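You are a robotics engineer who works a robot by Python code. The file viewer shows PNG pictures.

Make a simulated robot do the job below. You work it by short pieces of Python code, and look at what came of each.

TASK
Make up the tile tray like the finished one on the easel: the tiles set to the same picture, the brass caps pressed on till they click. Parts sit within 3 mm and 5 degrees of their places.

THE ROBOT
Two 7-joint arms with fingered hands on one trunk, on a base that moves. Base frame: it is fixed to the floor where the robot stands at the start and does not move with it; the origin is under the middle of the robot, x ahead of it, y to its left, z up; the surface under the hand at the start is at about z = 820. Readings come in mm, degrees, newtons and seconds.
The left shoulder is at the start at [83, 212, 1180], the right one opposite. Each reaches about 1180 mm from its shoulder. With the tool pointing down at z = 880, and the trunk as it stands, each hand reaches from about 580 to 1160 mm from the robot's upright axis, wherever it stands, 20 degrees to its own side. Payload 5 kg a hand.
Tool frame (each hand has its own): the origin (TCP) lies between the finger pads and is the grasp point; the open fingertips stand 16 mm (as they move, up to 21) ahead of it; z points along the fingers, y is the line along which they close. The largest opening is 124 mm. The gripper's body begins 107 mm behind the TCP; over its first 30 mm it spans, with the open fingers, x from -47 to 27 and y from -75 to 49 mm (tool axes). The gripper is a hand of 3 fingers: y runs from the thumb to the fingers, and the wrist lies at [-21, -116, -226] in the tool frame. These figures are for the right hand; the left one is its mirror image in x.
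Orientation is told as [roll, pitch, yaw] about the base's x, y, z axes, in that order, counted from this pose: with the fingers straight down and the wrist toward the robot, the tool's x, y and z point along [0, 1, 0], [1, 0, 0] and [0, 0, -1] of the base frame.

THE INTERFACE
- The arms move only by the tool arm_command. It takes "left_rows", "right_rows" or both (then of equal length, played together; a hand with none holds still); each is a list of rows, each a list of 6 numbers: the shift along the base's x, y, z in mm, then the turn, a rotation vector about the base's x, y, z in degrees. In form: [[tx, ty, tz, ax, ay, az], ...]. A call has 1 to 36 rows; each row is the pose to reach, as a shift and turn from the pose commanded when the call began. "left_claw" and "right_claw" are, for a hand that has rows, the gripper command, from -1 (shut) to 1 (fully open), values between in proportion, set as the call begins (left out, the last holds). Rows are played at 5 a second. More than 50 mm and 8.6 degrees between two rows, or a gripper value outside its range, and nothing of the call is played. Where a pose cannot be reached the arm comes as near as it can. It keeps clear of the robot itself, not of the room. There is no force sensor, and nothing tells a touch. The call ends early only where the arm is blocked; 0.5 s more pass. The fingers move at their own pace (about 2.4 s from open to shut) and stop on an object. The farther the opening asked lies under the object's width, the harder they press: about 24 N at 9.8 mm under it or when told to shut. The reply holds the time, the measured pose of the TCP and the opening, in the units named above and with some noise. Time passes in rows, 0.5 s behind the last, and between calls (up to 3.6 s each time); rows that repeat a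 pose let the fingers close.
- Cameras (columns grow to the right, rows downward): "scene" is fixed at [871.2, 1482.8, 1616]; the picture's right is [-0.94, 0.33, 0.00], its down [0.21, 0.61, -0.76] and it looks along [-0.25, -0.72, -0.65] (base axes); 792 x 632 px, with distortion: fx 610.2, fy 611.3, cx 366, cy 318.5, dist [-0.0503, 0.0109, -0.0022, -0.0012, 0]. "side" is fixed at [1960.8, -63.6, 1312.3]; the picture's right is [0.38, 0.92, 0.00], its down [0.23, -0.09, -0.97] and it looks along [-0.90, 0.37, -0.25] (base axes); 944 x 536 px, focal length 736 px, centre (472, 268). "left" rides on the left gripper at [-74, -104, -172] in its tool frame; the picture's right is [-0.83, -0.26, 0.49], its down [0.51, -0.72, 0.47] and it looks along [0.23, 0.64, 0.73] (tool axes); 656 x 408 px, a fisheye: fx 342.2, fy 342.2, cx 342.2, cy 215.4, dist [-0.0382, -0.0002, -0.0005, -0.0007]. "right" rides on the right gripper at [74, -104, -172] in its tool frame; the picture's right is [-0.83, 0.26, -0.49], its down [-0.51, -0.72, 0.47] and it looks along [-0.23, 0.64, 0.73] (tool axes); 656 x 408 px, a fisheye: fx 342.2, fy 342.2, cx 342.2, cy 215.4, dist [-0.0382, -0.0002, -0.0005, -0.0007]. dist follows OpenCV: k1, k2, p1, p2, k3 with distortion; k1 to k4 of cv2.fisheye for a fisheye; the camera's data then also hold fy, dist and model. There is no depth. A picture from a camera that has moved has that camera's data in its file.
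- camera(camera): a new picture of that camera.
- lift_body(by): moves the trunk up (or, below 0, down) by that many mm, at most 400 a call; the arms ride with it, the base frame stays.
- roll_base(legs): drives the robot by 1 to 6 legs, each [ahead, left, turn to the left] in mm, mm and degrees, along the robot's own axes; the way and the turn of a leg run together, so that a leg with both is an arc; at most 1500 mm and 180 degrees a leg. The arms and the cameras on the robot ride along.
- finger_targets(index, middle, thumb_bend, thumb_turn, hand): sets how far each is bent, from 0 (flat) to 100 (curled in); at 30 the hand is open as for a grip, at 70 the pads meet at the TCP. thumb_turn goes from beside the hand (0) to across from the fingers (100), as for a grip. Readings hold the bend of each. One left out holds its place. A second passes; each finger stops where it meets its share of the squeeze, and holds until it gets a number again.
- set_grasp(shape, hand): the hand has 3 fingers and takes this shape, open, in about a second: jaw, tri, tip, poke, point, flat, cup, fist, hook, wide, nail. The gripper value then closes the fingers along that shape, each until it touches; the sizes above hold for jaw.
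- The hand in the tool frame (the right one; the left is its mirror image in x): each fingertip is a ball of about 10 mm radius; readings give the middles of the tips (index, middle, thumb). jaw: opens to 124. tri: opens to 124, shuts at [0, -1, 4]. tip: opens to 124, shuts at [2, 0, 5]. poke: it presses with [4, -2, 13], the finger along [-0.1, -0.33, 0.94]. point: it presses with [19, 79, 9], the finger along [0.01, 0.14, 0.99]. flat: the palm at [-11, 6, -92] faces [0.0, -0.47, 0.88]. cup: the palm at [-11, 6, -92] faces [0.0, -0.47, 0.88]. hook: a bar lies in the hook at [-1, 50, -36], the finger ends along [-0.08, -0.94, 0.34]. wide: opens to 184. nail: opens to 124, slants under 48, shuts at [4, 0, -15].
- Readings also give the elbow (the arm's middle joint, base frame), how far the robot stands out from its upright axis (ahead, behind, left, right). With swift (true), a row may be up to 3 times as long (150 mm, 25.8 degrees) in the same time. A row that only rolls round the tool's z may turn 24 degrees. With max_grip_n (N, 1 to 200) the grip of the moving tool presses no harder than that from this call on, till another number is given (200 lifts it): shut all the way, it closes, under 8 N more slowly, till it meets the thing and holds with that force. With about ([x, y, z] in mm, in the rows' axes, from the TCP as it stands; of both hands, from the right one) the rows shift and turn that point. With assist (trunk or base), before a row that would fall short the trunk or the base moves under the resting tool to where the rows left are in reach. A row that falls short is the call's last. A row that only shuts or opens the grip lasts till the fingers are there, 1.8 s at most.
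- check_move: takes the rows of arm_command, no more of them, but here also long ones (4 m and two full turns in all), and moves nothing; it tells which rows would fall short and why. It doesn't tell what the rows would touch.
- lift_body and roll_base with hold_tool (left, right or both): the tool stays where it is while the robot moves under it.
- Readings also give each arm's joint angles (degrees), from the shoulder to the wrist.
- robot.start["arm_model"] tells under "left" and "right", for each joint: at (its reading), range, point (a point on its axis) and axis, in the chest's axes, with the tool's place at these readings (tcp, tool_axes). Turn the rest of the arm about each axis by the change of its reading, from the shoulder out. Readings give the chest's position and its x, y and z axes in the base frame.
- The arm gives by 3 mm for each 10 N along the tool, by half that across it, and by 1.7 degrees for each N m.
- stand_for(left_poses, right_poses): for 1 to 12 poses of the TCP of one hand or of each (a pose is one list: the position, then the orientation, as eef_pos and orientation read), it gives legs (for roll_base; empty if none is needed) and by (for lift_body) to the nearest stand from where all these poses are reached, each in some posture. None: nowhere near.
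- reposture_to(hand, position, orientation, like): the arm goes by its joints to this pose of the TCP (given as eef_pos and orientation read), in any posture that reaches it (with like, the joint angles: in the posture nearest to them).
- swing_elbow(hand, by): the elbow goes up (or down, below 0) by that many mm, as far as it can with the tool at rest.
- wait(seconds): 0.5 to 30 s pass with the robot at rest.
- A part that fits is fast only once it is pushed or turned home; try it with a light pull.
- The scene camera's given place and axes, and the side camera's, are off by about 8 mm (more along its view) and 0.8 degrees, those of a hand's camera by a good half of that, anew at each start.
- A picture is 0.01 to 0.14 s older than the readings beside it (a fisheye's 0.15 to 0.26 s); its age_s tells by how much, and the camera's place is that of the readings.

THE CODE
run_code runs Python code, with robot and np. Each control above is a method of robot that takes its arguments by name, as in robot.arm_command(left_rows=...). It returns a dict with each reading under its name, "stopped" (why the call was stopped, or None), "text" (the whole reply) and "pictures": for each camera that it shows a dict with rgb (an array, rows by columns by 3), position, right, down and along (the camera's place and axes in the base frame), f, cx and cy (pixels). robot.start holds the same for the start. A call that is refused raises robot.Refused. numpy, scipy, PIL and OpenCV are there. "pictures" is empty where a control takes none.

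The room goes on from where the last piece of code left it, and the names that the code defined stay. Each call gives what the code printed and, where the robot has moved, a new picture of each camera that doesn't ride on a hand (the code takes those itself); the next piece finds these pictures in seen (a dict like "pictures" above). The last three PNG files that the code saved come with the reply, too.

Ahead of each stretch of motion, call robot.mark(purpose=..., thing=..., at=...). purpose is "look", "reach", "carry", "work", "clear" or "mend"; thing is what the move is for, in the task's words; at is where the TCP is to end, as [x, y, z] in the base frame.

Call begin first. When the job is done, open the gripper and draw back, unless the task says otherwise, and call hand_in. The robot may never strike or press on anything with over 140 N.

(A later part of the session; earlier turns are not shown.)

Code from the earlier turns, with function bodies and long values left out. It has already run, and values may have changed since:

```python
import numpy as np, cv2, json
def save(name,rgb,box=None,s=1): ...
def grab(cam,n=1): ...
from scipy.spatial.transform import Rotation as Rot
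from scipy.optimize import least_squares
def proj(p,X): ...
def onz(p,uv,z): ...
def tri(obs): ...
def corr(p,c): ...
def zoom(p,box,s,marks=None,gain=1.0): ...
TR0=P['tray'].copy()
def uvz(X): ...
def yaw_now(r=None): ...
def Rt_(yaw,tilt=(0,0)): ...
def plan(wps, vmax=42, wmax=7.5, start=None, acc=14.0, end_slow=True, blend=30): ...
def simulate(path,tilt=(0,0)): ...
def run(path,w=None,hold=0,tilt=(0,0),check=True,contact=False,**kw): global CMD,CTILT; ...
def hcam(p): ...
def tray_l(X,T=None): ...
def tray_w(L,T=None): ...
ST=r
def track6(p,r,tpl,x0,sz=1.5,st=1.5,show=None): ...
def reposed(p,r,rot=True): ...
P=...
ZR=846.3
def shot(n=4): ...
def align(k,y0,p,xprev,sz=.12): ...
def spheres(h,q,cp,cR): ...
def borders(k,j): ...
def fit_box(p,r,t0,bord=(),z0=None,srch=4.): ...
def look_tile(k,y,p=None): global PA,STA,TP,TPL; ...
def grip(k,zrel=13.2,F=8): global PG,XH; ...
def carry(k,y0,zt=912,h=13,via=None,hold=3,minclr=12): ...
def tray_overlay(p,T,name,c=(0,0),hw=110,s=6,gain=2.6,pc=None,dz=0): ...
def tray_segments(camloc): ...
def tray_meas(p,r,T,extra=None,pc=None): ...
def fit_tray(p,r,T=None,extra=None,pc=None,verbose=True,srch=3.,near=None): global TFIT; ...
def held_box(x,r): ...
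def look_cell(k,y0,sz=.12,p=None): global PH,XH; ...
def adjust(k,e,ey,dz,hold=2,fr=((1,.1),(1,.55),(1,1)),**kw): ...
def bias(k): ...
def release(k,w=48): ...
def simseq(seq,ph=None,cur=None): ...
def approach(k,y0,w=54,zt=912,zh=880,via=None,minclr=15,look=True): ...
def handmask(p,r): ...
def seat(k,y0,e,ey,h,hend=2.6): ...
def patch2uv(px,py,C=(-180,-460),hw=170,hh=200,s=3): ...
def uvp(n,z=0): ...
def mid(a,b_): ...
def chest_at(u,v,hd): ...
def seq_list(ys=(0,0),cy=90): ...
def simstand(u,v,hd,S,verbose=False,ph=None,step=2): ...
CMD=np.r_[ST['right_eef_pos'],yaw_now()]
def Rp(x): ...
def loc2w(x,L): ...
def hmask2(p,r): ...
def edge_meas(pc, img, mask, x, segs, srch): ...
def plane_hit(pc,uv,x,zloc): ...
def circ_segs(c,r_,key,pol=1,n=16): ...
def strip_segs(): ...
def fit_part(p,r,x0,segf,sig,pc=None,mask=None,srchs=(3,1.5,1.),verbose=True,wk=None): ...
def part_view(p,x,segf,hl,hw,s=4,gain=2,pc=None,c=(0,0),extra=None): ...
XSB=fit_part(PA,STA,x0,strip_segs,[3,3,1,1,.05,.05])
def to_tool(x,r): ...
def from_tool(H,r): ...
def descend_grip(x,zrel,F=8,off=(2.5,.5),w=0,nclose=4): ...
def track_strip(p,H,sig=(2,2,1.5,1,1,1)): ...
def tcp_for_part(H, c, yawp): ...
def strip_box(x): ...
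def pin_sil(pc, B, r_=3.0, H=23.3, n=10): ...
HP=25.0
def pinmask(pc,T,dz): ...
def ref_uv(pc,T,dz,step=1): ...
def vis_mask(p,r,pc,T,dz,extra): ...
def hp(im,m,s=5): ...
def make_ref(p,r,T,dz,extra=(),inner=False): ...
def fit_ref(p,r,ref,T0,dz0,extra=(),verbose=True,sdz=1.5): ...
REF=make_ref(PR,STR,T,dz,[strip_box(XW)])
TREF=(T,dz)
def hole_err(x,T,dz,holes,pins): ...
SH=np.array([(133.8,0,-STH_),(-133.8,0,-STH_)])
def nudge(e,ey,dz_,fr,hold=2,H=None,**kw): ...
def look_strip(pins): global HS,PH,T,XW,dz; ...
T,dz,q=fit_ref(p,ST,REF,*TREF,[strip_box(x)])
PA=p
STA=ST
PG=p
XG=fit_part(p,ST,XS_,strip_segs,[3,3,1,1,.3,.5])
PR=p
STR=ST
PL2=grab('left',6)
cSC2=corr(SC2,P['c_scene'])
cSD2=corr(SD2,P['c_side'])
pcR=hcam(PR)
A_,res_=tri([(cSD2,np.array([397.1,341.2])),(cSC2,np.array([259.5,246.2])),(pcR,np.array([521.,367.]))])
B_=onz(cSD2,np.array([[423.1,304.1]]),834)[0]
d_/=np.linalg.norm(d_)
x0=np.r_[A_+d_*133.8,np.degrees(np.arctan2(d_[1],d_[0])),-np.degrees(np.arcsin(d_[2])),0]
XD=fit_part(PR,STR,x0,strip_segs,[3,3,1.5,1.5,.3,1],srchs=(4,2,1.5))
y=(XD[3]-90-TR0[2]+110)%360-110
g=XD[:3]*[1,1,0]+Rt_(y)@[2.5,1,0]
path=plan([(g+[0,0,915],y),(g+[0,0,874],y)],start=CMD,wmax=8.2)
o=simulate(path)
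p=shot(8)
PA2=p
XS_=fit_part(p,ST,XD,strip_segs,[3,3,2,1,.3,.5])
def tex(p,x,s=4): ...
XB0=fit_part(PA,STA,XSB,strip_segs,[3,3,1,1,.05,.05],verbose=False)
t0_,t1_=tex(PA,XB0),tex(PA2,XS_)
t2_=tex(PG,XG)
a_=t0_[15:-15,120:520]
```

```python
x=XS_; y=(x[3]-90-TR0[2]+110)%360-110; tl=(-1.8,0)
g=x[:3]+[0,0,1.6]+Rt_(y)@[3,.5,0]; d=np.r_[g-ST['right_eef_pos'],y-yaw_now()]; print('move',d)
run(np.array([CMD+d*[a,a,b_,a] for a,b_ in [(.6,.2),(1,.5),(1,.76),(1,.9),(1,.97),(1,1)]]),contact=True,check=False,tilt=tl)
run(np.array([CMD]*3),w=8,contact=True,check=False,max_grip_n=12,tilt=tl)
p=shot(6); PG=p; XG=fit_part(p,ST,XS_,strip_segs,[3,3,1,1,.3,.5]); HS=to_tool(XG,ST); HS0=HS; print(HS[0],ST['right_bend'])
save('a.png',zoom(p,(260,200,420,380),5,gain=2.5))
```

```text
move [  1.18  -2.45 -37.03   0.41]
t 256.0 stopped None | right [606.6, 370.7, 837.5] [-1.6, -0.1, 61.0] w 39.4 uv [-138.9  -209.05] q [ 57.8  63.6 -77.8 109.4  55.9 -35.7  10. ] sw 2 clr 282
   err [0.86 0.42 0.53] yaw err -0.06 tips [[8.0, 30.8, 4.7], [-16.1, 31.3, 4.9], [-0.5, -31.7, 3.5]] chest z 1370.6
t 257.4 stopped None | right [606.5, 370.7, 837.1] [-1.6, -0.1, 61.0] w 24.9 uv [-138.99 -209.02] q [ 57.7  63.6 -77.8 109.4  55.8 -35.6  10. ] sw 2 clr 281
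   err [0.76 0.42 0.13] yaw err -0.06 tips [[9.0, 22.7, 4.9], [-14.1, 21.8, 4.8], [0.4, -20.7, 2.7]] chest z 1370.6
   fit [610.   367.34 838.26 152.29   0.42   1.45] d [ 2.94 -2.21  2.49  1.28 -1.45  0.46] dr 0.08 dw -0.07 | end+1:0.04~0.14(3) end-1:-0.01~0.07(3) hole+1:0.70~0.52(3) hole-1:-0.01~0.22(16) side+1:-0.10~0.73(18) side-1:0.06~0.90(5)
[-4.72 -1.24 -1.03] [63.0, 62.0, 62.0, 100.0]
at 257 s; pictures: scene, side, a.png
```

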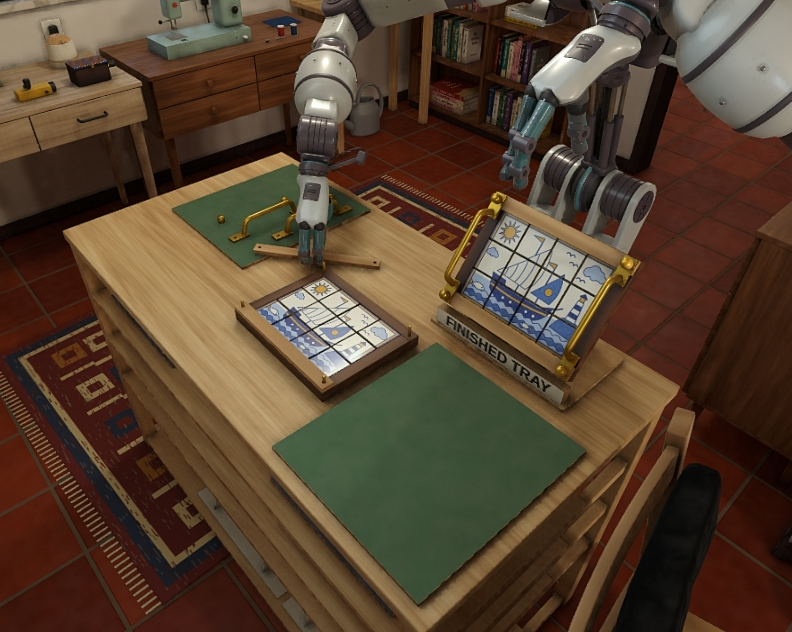

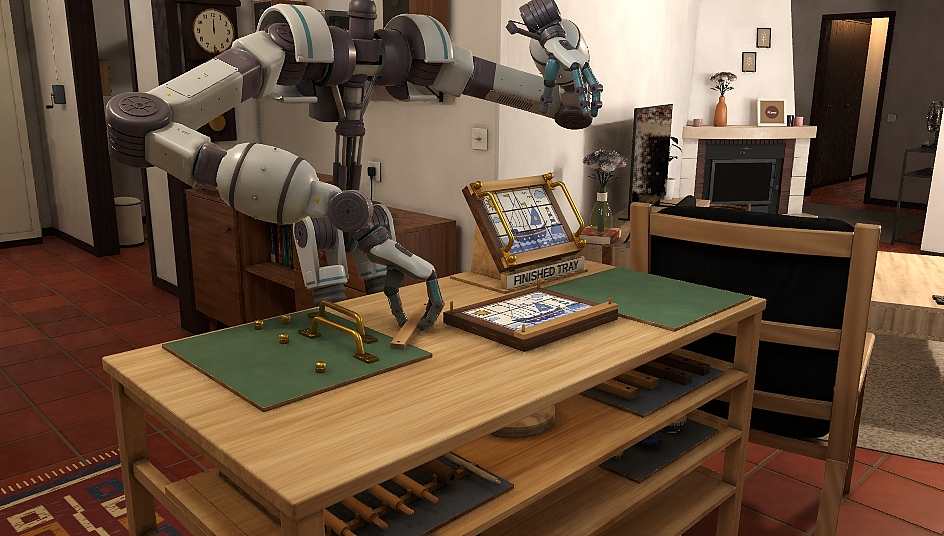

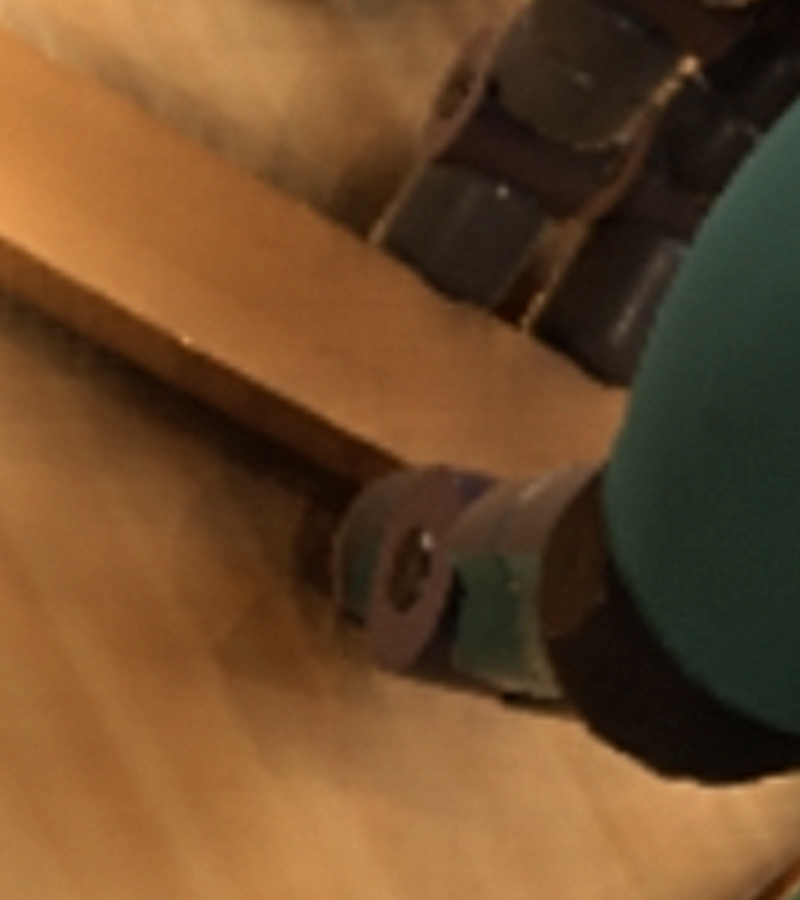

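```python
def holes_init(p,x,hx,r_=3.5,srch=13,zloc=0,pc=None):
    pc=pc or hcam(p); s=3; Hs=[]
    for sg in (1,-1):
        g_=np.arange(-srch-8,srch+8.01,1/s); A,B=np.meshgrid(g_+sg*hx,g_,indexing='ij'); uv=proj(pc,loc2w(x,np.stack([A,B,0*A+zloc],-1))).astype(np.float32)
        im=np.log(cv2.remap(p['rgb'].astype(np.float32),uv[...,0],uv[...,1],cv2.INTER_LINEAR)[...,0]+10)
        kk_=np.hypot(*np.meshgrid(np.arange(-8*s,8*s+1)/s,np.arange(-8*s,8*s+1)/s)); inn=cv2.filter2D(im,-1,((kk_<r_*.7)/(kk_<r_*.7).sum()).astype(np.float32))
        ring=np.min([np.roll(cv2.GaussianBlur(im,(0,0),s*.7),(int(round(s*(r_+2.7)*np.cos(a))),int(round(s*(r_+2.7)*np.sin(a)))),(0,1)) for a in np.arange(8)*np.pi/4],0)
        sc_=(ring-inn)[8*s:-8*s,8*s:-8*s]; i,j=np.unravel_index(sc_.argmax(),sc_.shape); Hs.append((np.array([A[i+8*s,j+8*s],B[i+8*s,j+8*s],zloc]),sc_.max()))
    print('   holes at',[(np.round(h_[0][:2],1),round(float(h_[1]),2)) for h_ in Hs])
    if min(h_[1] for h_ in Hs)<.25: return x
    m_=(Hs[0][0]+Hs[1][0])/2; d=Hs[0][0]-Hs[1][0]; x=x.copy(); x[:3]=loc2w(x,m_*[1,1,0]); x[3]+=np.degrees(np.arctan2(d[1],d[0])); return x
XG=fit_part(PG,ST,holes_init(PG,XS_,133.8),strip_segs,[3,3,1,1,.3,.5]); HS=to_tool(XG,ST); HS0=HS; print(HS[0])
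def track_strip(p,H,sig=(2,2,1.5,1,1,1),init=True):
    x=from_tool(H,ST); x=holes_init(p,x,133.8) if init else x
    x=fit_part(p,ST,x,strip_segs,sig); H2=to_tool(x,ST); print('   in hand',H2[0],'turn',np.degrees(Rot.from_matrix(H2[1]@HS0[1].T).as_rotvec())); return x,H2
r=run(np.array([CMD+[0,0,d_,0] for d_ in (4,11,18,22)]),hold=1,contact=True,check=False,tilt=(0,0))
p=shot(6); XW,HS=track_strip(p,HS)
save('b.png',part_view(p,XW,strip_segs,155,40,gain=1.4))
```

```text
holes at [(array([132.5,  -5.3]), 0.94), (array([-136.1,   -1.7]), 1.05)]
   fit [609.58 371.66 836.27 150.13   2.04   2.48] d [-0.79 -0.07  0.5  -0.09  0.17  1.49] dr 0.02 dw -0.09 | end+1:-0.08~0.18(3) end-1:-0.05~0.11(3) hole+1:0.02~0.09(16) hole-1:-0.04~0.13(16) side+1:-0.00~0.06(19) side-1:-0.08~0.16(14)
[-2.2   2.33  0.9 ]
t 258.6 stopped None | right [607.1, 373.1, 858.9] [0.4, 0.1, 61.0] w 25.0 uv [-137.57 -206.99] q [ 60.8  64.6 -78.7 110.4  60.8 -36.8   8.5] sw 2 clr 283
   err [ 1.36  2.82 -0.07] yaw err -0.06 tips [[9.0, 22.7, 4.9], [-14.1, 21.8, 4.8], [0.4, -20.7, 2.7]] chest z 1370.2
   holes at [(array([134.5,   1.7]), 1.04), (array([-131.5,    0.7]), 0.91)]
   fit [609.6  373.54 857.74 150.95  -0.67   3.4 ] d [ 1.33 -0.26 -0.3   0.51 -0.71  0.69] dr 0.04 dw -0.03 | end+1:-0.07~0.03(3) end-1:0.03~0.05(3) hole+1:0.05~0.10(16) hole-1:-0.10~0.15(16) side+1:0.02~0.05(19) side-1:-0.03~0.05(15)
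   in hand [-1.98  1.6   1.15] turn [ 0.69  0.71 -0.69]
at 259 s; pictures: scene, side, b.png
```

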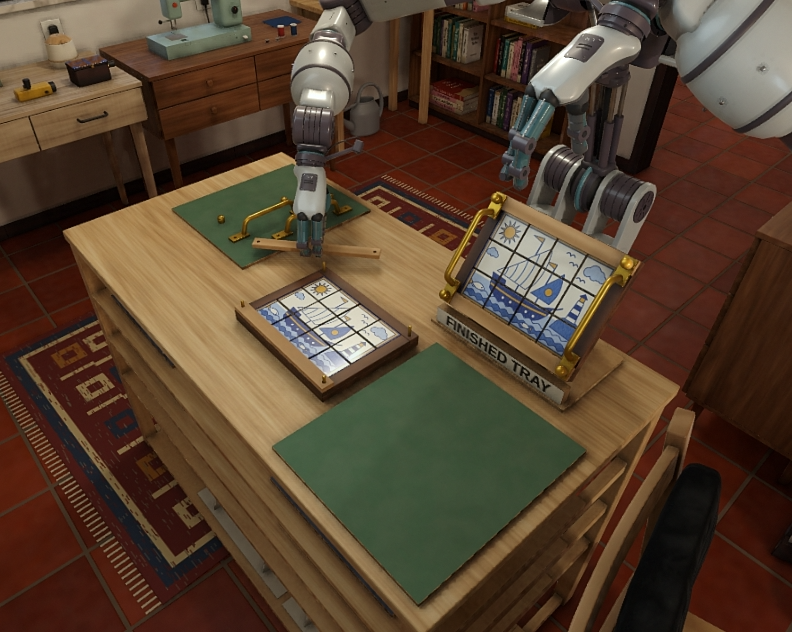

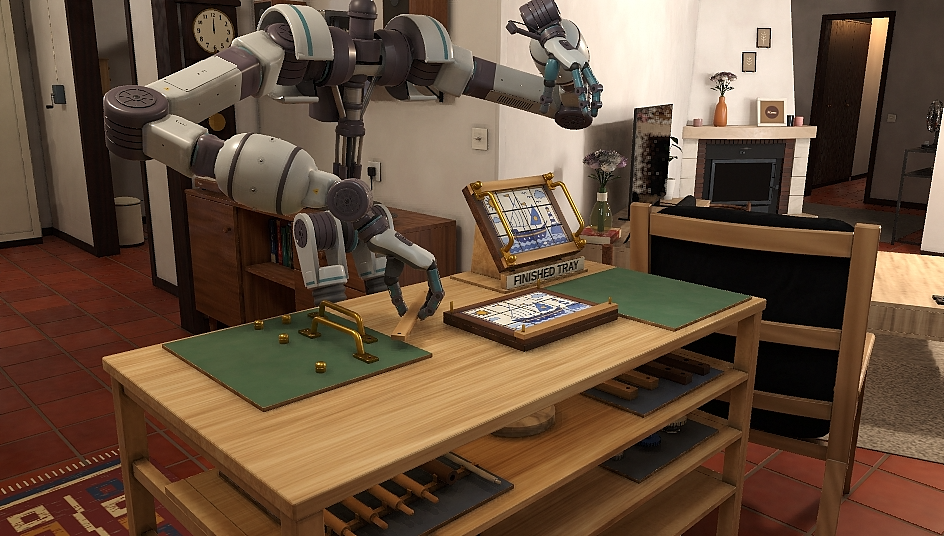

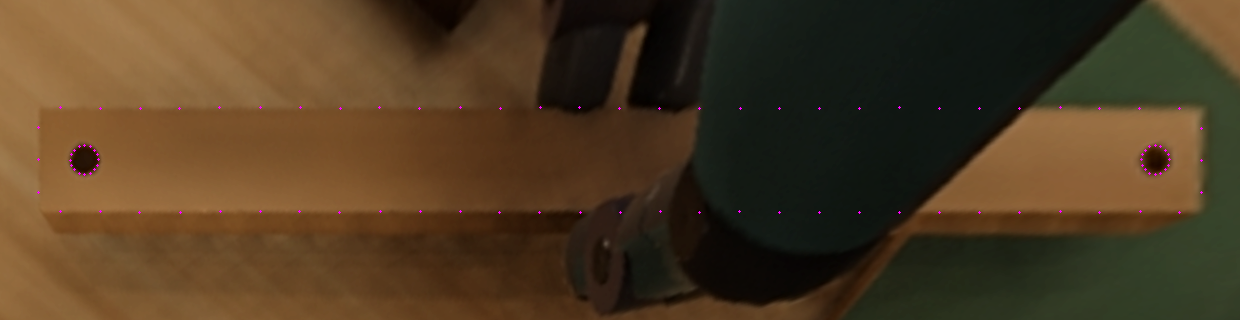

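```python
Tn,dzn=fit_tray(PR,STR,extra=strip_box(np.r_[tray_w([100.1,0,ZR+10.5]),P['tray'][2]+90,0,0]),near=np.array([-100.,0,0]))
pc=hcam(PR); ims=[]
for sg in (1,-1):
    B=tray_w([-100.1,sg*133.6,ZR+dzn],Tn); u_,v_=proj(pc,B+[0,0,12]); mk_=proj(pc,np.array([s[0] for s in pin_sil(pc,B,H=25)]))
    ims.append(np.vstack([zoom(PR,(u_-18,v_-16,u_+18,v_+16),16,marks=m_,gain=3)[:510,:570] for m_ in (None,mk_)]))
save('a.png',np.hstack(ims))
tray_overlay(PR,Tn,'b.png',c=(-10,0),hw=160,s=3.5,dz=dzn,gain=1.6)
```

```text
tray shift [-2.22  0.44] yaw -0.02 dz 0.42 | ai-1:-0.89(12) ao-1:0.14(25) aob-1:-0.01(23) bi+1:0.02(9) bo-1:-0.75(2) bo+1:-0.15(14) seam-1:-0.16(2)
at 259 s; pictures: a.png, b.png
```

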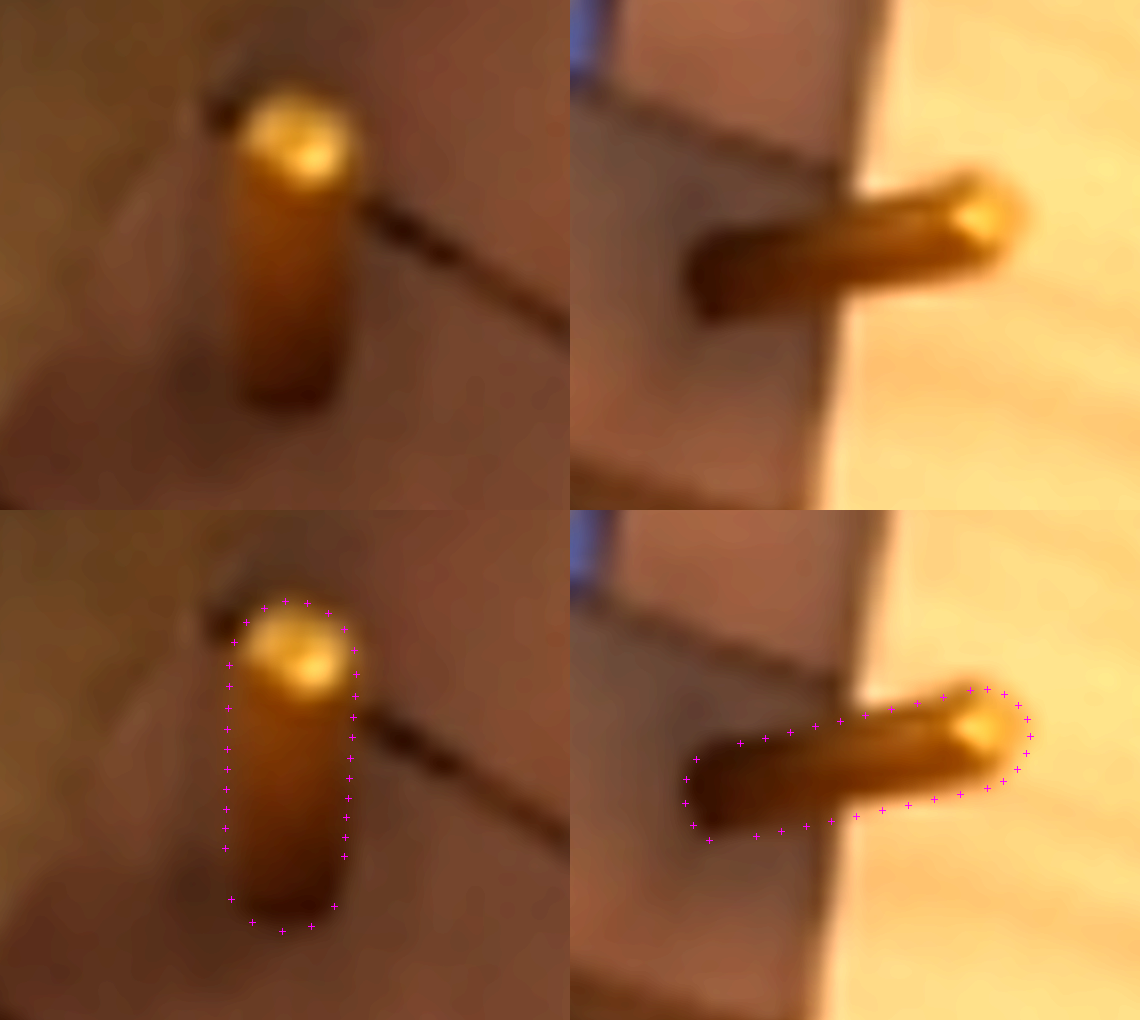

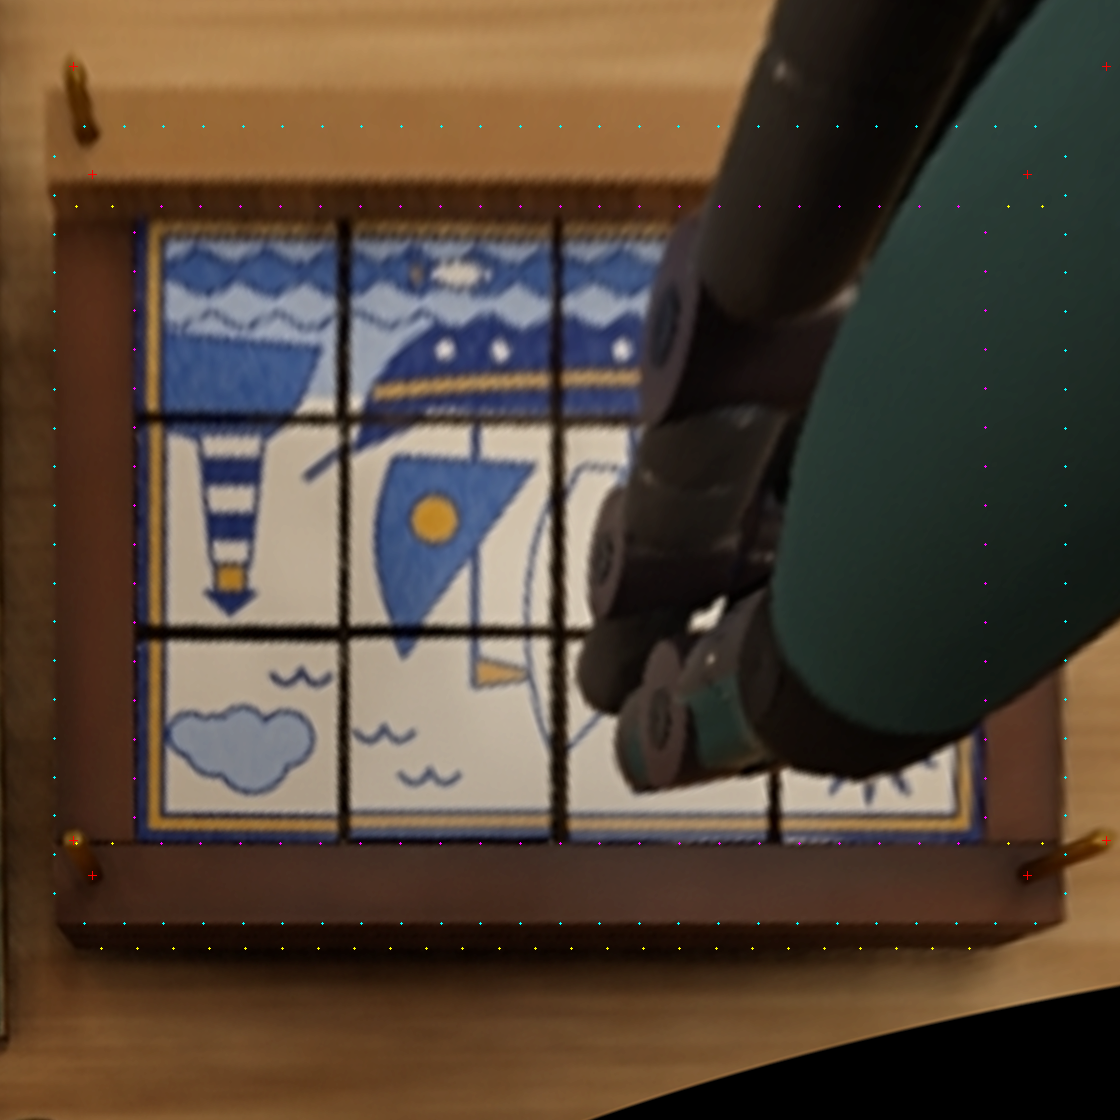

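```python
SBOX1=strip_box(np.r_[tray_w([100.1,0,ZR+10.5]),P['tray'][2]+90,0,0])
REF_far=(REF,TREF)
REF=make_ref(PR,STR,Tn,dzn,[SBOX1]); TREF=(Tn,dzn); REF_near=(REF,TREF); PINS=[(-99.8,133.6),(-99.8,-133.4)]
def tcp_for_part(H,c,yawp,tl=(0,0)):
    Rw=Rt_(0,tl)@H[1]; a0=np.degrees(np.arctan2(Rw[1,0],Rw[0,0])); y=(yawp-a0+110)%360-110
    return np.array(c)-Rt_(y,tl)@H[0],y
def level_tilt(H):
    f=lambda t:(Rt_(0,t)@H[1])[:2,2]
    return least_squares(f,[0,0]).x
tl=tuple(level_tilt(HS)*[1,.85]); print(tl)
c,y=tcp_for_part(HS,tray_w([-100.1,0,897]),P['tray'][2]+90,tl); print(c,y)
robot.mark(purpose='carry',thing='second wooden strip',at=[float(c[0]),float(c[1]),862.])
path=plan([(np.r_[CMD[:2],915],CMD[3]),(np.r_[c[:2],915],y),(c,y)],start=CMD,acc=10,wmax=7,vmax=40,blend=15); o=simulate(path,tl); assert o[:,0].min()>20
o=simulate(np.array([np.r_[c[:2],z_,y] for z_ in (890,875,860)]),tl)
r=run(path,hold=3,contact=True,tilt=tl)
def look_strip(pins,extra=()):
    global XW,HS,T,dz,PH
    PH=shot(6); XW,HS=track_strip(PH,HS); T,dz,q=fit_ref(PH,ST,REF,*TREF,[strip_box(XW)]+list(extra)); assert q>.6
    return hole_err(XW,T,dz,SH,pins)
save('a.png',zoom(shot(),(0,0,656,408),2,gain=1.6))
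e,ey,hb=look_strip(PINS,[SBOX1])
```

```text
(np.float64(-0.2725460044170458), np.float64(-2.8049749023421198))
[564.68 580.69 898.06] 0.11679571048318849
sim rows 12 min-norm: clr 42 mar 24 sw -23..3 end -23 err 0.0003 | fixed swivel: clr 42 mar 24
sim rows 3 min-norm: clr 32 mar 29 sw -24..-24 end -24 err 0.0002 | fixed swivel: clr 32 mar 29
t 261.6 stopped None | right [566.0, 582.5, 896.9] [0.0, -2.9, 20.9] w 25.2 uv [-101.39    3.32] q [ 55.8  36.6 -71.5 115.6  17.5 -81.1  70.5] sw -24 clr 42
   err [ 1.32  1.81 -1.16] yaw err -0.09 tips [[9.6, 20.9, 5.3], [-15.2, 22.0, 4.5], [1.0, -19.8, 3.2]] chest z 1370.1
   holes at [(array([133.5,  -1.3]), 1.65), (array([-135.8,    2.3]), 1.25)]
   fit [567.8  581.41 895.91 109.56   0.52   0.08] d [-0.4   1.44  0.08 -0.49  0.8  -0.32] dr -0.01 dw -0.04 | end+1:-0.05~0.03(3) end-1:-0.26~0.08(2) hole+1:0.02~0.07(16) hole-1:-0.04~0.15(16) side+1:-0.01~0.05(19) side-1:0.01~0.18(15)
   in hand [-1.66  1.24  1.06] turn [ 0.38 -0.15  0.54]
   ref fit d [ 0.71 -0.51  0.04  0.59] corr 0.961 area 16642 sd [0.13 0.06 0.05 0.13]
   >> holes off pins [6.11 1.94] [-0.22  1.43] mean [2.95 1.68] yaw -1.36 undersides above rim [36.88 39.33]
at 262 s; pictures: scene, side, a.png
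```

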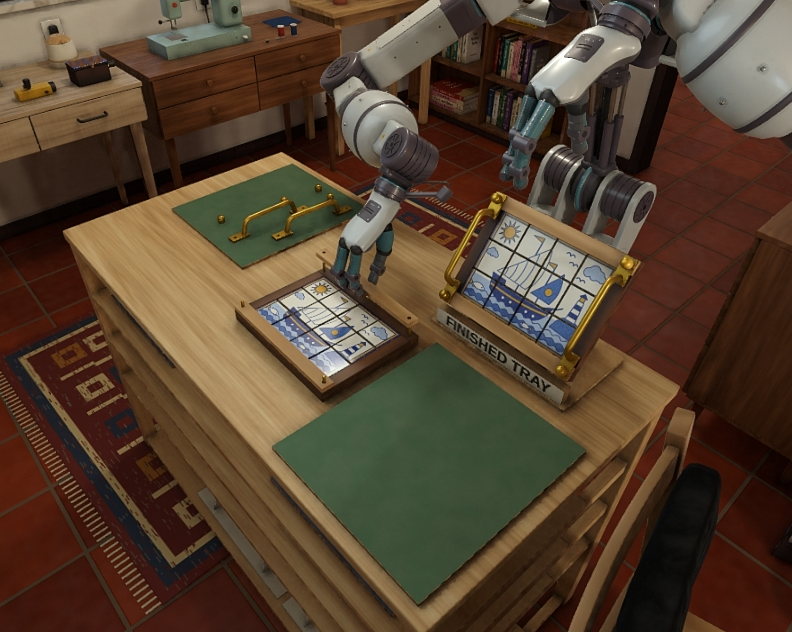

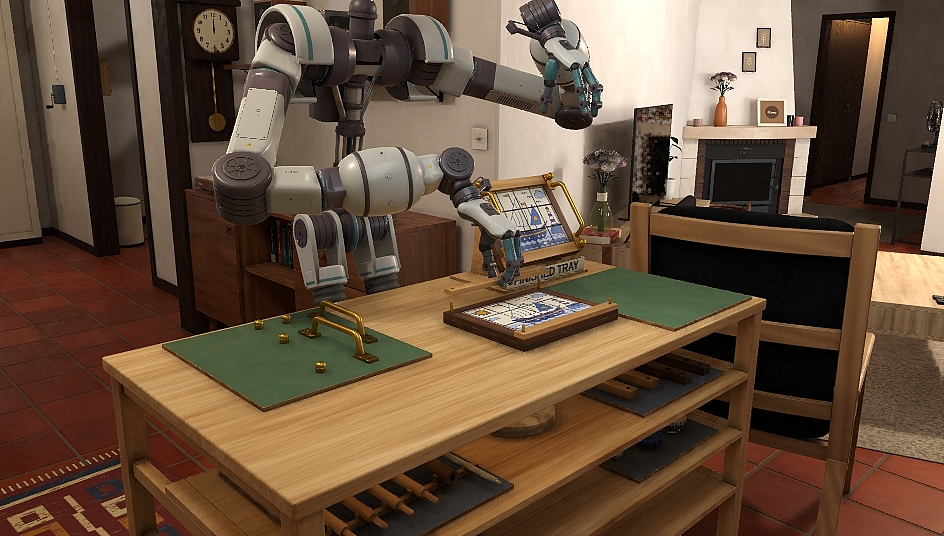

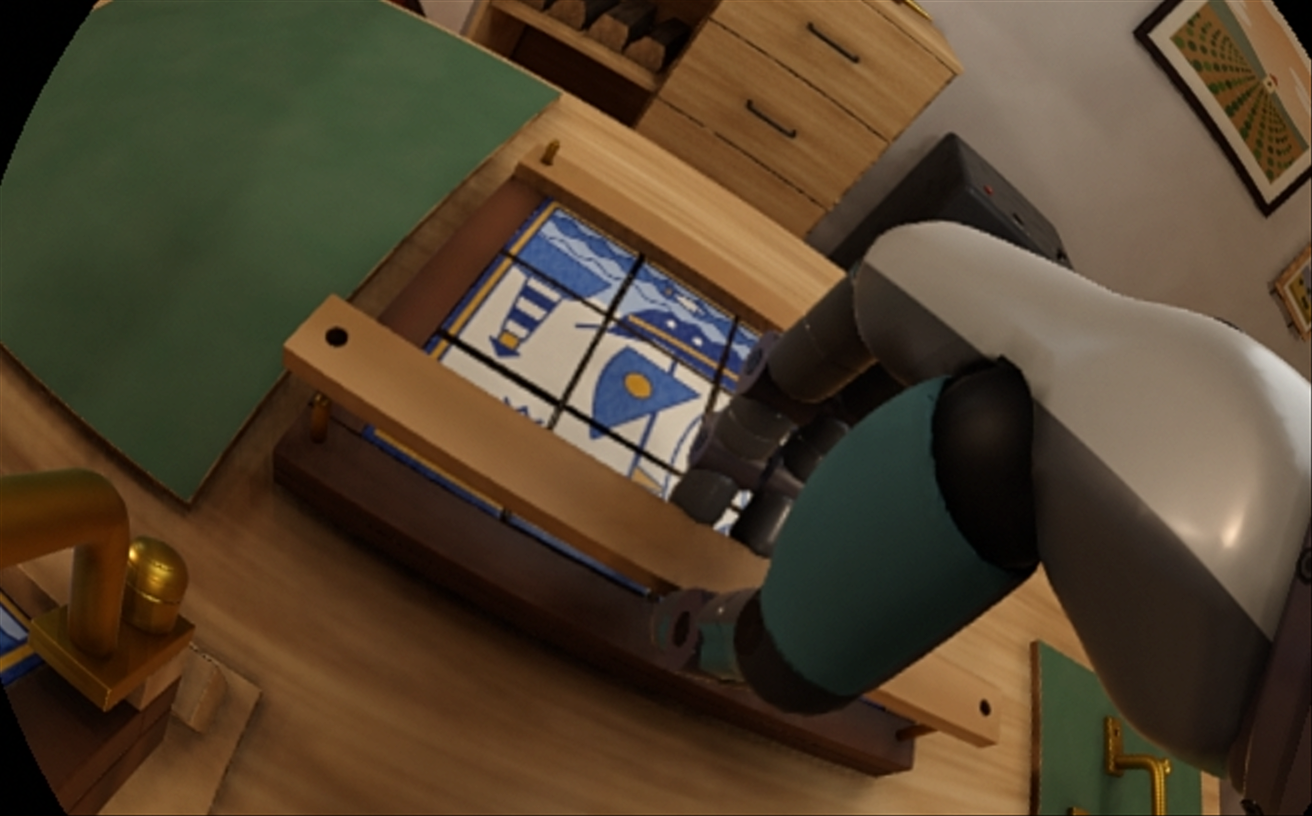

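```python
nudge(e*.9,ey*.9,HP+3.5-hb.min(),((.6,.2),(1,.55),(1,.85),(1,1)),H=HS,tilt=tl)
e,ey,hb=look_strip(PINS,[SBOX1])
pc=hcam(PH); ims=[]
for pn in PINS:
    B=tray_w([*pn,ZR+dz],T); u_,v_=proj(pc,B+[0,0,16]); mk_=proj(pc,np.array([s[0] for s in pin_sil(pc,B,r_=2.8,H=25)]+[loc2w(XW,s[0]) for s in strip_segs()]+[loc2w(XW,s[0]-[0,0,10]) for s in strip_segs() if s[5]=='side+1']))
    ims.append(zoom(PH,(u_-30,v_-34,u_+30,v_+26),10,marks=mk_,gain=3)[:598,:598])
save('a.png',np.hstack(ims))
```

```text
t 262.9 stopped None | right [562.9, 579.8, 888.9] [0.0, -2.9, 21.9] w 25.2 uv [-105.24    1.9 ] q [ 55.2  37.1 -71.8 115.5  17.1 -79.6  69.8] sw -23 clr 40
   err [ 0.18  1.51 -0.78] yaw err -0.31 tips [[9.6, 20.9, 5.3], [-15.2, 22.0, 4.5], [1.0, -19.8, 3.2]] chest z 1370.1
   holes at [(array([133.8,  -0. ]), 1.68), (array([-133.8,    0.3]), 1.21)]
   fit [564.76 578.94 887.76 110.48   0.65  -0.14] d [ 0.2   0.26 -0.15 -0.01  0.13 -0.22] dr -0.01 dw -0.06 | end+1:-0.01~0.04(3) end-1:-0.32~0.07(2) hole+1:0.02~0.07(16) hole-1:-0.04~0.15(16) side+1:-0.00~0.05(19) side-1:0.04~0.46(15)
   in hand [-1.49  1.35  1.21] turn [ 0.16 -0.29  0.61]
   ref fit d [-0.33  0.02 -0.02  0.57] corr 0.956 area 16691 sd [0.18 0.08 0.05 0.16]
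   >> holes off pins [ 0.93 -0.25] [-0.83 -0.83] mean [ 0.05 -0.54] yaw -0.38 undersides above rim [28.45 31.5 ]
at 263 s; pictures: scene, side, a.png
```

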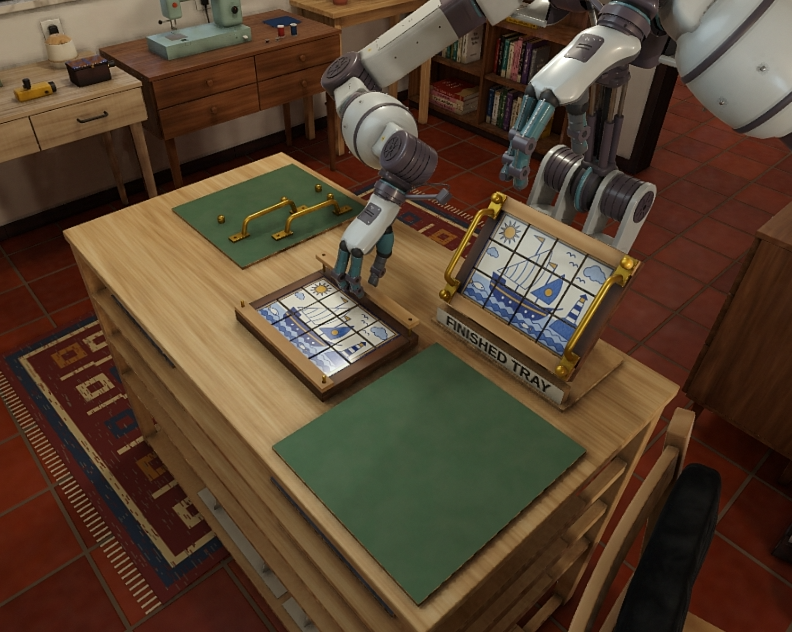

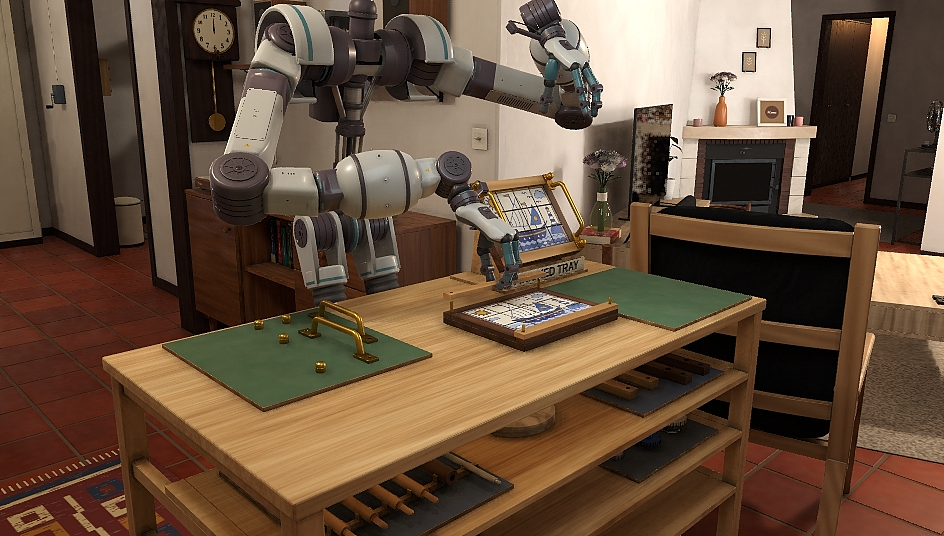

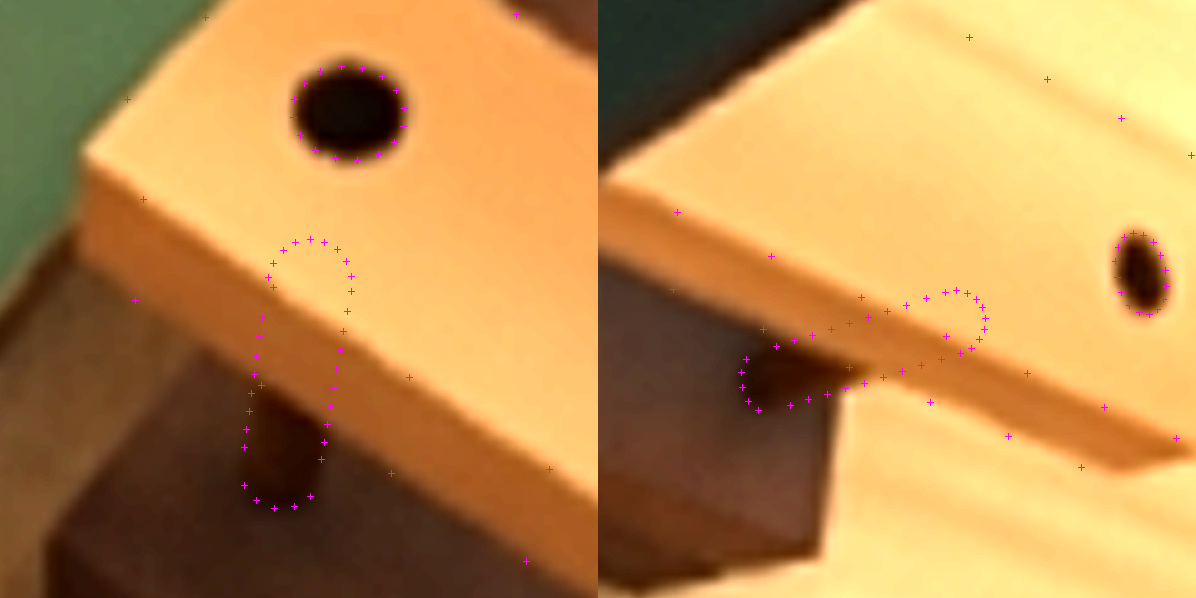

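```python
SD3_=grab('side',12); c3=corr(SD3_,P['c_side']); SC3_=grab('scene',12); c4=corr(SC3_,P['c_scene'])
def tray_shifted(X): return tray_w(tray_l(X,T)-[0,0,dz])
rows_=[]
for c_,pp,w_ in ((c3,SD3_,14),(c4,SC3_,14)):
    ims=[]
    for sg,pn in zip((1,-1),PINS):
        B=tray_w([*pn,ZR]); u_,v_=proj(c_,B+[0,0,26])
        M=[B,B+[0,0,25]]+[tray_shifted(loc2w(XW,[sg*a,b_,z_])) for a in (145.3,125) for b_ in (13,-13) for z_ in (0,-10)]+[tray_shifted(loc2w(XW,[sg*133.8,0,0]))]
        ims.append(zoom(pp,(u_-w_*1.3,v_-w_,u_+w_*1.3,v_+w_),16,marks=proj(c_,np.array(M)),gain=1.4)[:446,:580])
    rows_.append(np.hstack(ims))
save('a.png',np.vstack(rows_))
def segs_nofar(): return [s for s in strip_segs() if not (s[0][0]<-60 and s[5] in('side-1','end-1'))]
for f_ in (strip_segs,segs_nofar):
    x=fit_part(PH,ST,XW,f_,[2,2,1.5,1,3,1]); hole_err(x,T,dz,SH,PINS)
```

```text
fit [564.77 578.98 887.73 110.47   0.68  -0.24] d [ 0.01  0.04 -0.03 -0.02  0.02 -0.1 ] dr -0.01 dw -0.07 | end+1:-0.01~0.04(3) end-1:-0.29~0.05(2) hole+1:0.02~0.06(16) hole-1:-0.04~0.15(16) side+1:0.00~0.05(19) side-1:0.05~0.46(15)
   >> holes off pins [ 1.01 -0.22] [-0.83 -0.79] mean [ 0.09 -0.51] yaw -0.39 undersides above rim [28.36 31.53]
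   fit [564.71 578.76 887.89 110.55   0.54   0.07] d [-0.06 -0.18  0.13  0.06 -0.11  0.21] dr -0.01 dw -0.07 | end+1:-0.04~0.05(3) hole+1:0.01~0.07(16) hole-1:-0.02~0.15(16) side+1:-0.01~0.05(19) side-1:-0.01~0.44(11)
   >> holes off pins [ 0.62 -0.38] [-0.84 -0.96] mean [-0.11 -0.67] yaw -0.31 undersides above rim [28.83 31.37]
at 263 s; pictures: a.png
```

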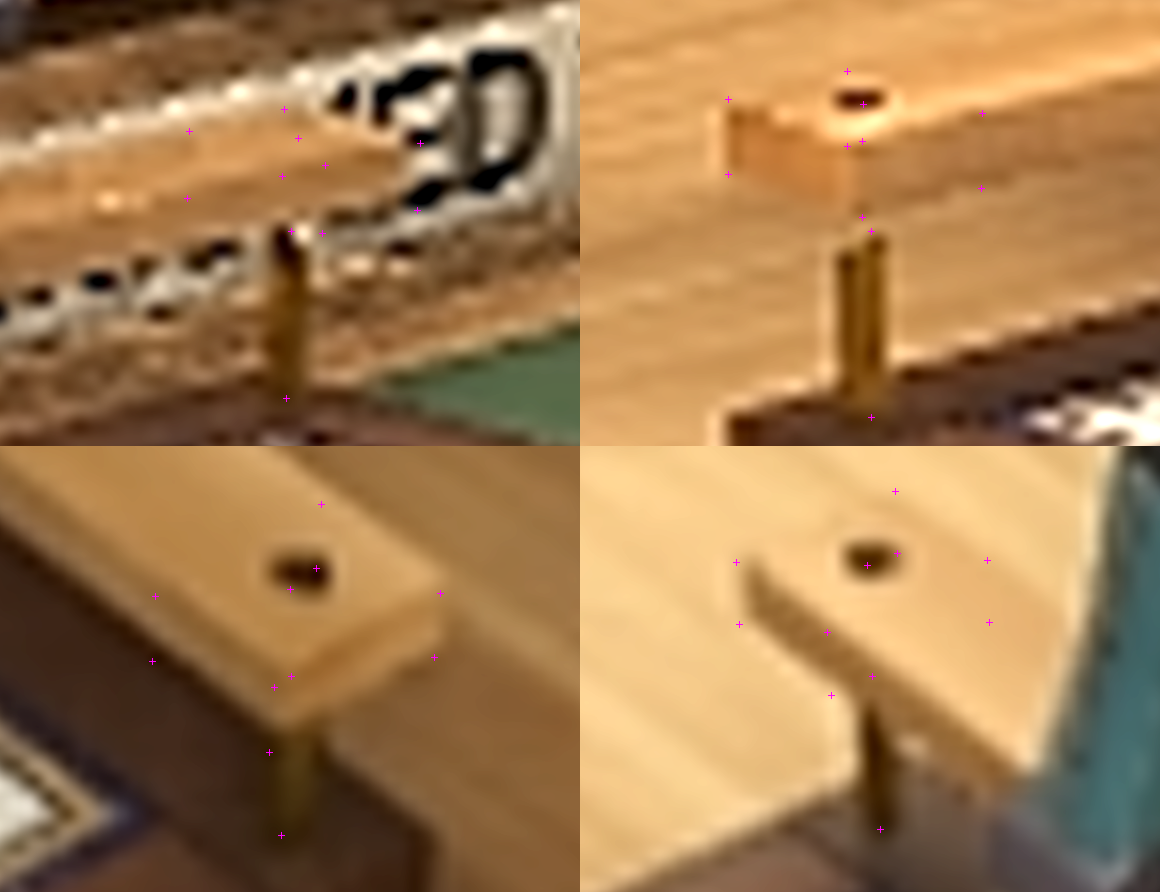

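```python
nudge(np.array([-.05,-.55]),-.28,-12,((1,.05),(1,.22),(1,.42),(1,.62),(1,.82),(1,1)),H=HS,tilt=tl)
e,ey,hb=look_strip(PINS,[SBOX1])
save('a.png',np.hstack([part_view(PH,XW,strip_segs,25,22,s=12,c=(sg*128,0),gain=1.5) for sg in (1,-1)]))
```

```text
t 264.6 stopped None | right [562.3, 582.0, 881.6] [0.0, -3.1, 22.4] w 23.7 uv [-105.02    4.17] q [ 54.6  37.  -71.9 114.9  16.5 -78.5  69.5] sw -24 clr 38
   err [-0.27  3.19  3.92] yaw err -0.09 tips [[9.1, 21.6, 4.3], [-14.9, 21.4, 3.9], [-0.4, -21.3, 3.0]] chest z 1370.2
   holes at [(array([133.8,   2.7]), 1.7), (array([-133.8,   -2. ]), 1.42)]
   fit [563.79 580.25 881.04 112.24   0.24  -1.23] d [-0.08 -0.79  0.57  0.25 -0.41 -0.89] dr 0.01 dw -0.02 | end+1:-0.00~0.04(3) end-1:-0.17~0.13(2) hole+1:0.01~0.14(16) hole-1:-0.08~0.15(16) side+1:0.01~0.05(19) side-1:0.04~0.43(14)
   in hand [-2.18  0.68  0.6 ] turn [-0.74  0.18 -0.63]
   ref fit d [-0.45  1.35 -0.02  1.04] corr 0.947 area 16360 sd [0.17 0.08 0.05 0.15]
   >> holes off pins [-3.77  0.09] [ 2.65 -0.43] mean [-0.56 -0.17] yaw 1.37 undersides above rim [22.22 23.35]
at 265 s; pictures: scene, side, a.png
```

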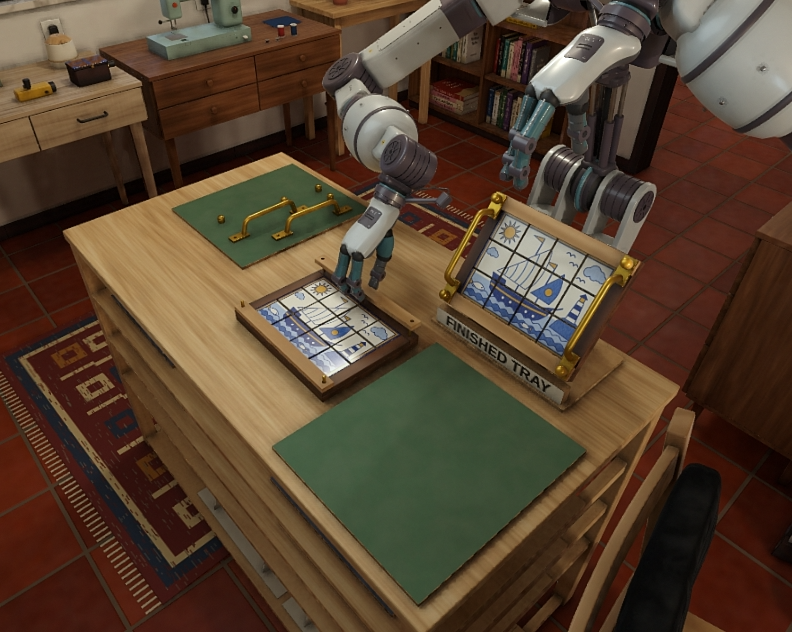

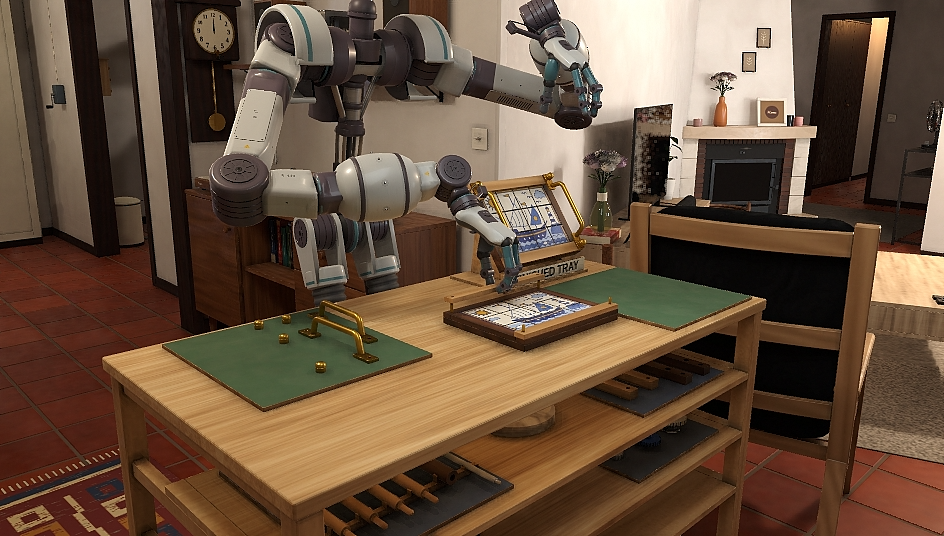

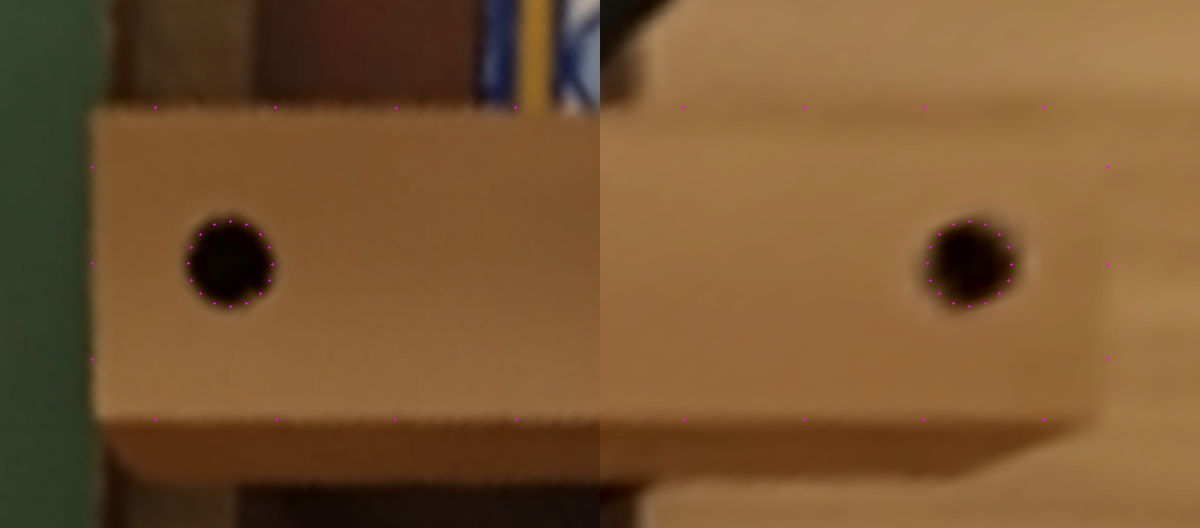

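```python
robot.mark(purpose='mend',thing='second wooden strip',at=[float(CMD[0]),float(CMD[1]),862.])
nudge(np.array([-.5,0]),1.2,6.5,((0,.5),(0,.9),(.3,1),(.7,1),(1,1)),H=HS,tilt=tl,hold=3)
e,ey,hb=look_strip(PINS,[SBOX1])
print(ST['right_bend'])
```

```text
t 266.3 stopped None | right [563.9, 580.8, 884.3] [-0.1, -2.9, 21.0] w 23.7 uv [-103.95    2.48] q [ 54.6  36.7 -71.5 115.1  16.3 -80.   70.4] sw -24 clr 39
   err [0.83 1.78 0.12] yaw err -0.29 tips [[9.1, 21.6, 4.3], [-14.9, 21.4, 3.9], [-0.4, -21.3, 3.0]] chest z 1371.3
   holes at [(array([133.5,  -0. ]), 1.7), (array([-134.1,    1. ]), 1.29)]
   fit [565.12 578.88 883.54 110.47   0.5   -1.05] d [ 0.13  0.36 -0.19 -0.14  0.16 -0.02] dr -0.01 dw -0.09 | end+1:0.03~0.05(3) end-1:-0.11~0.04(2) hole+1:0.02~0.10(16) hole-1:-0.08~0.14(16) side+1:-0.01~0.06(19) side-1:-0.04~0.24(12)
   in hand [-2.22  0.41  0.79] turn [-0.76  0.   -0.27]
   ref fit d [1.31 1.03 0.04 0.79] corr 0.950 area 16609 sd [0.17 0.07 0.05 0.16]
   >> holes off pins [-0.31 -0.65] [-2.42 -1.23] mean [-1.37 -0.94] yaw -0.45 undersides above rim [24.37 26.7 ]
[63.0, 63.0, 63.0, 100.0]
at 266 s; pictures: scene, side
```

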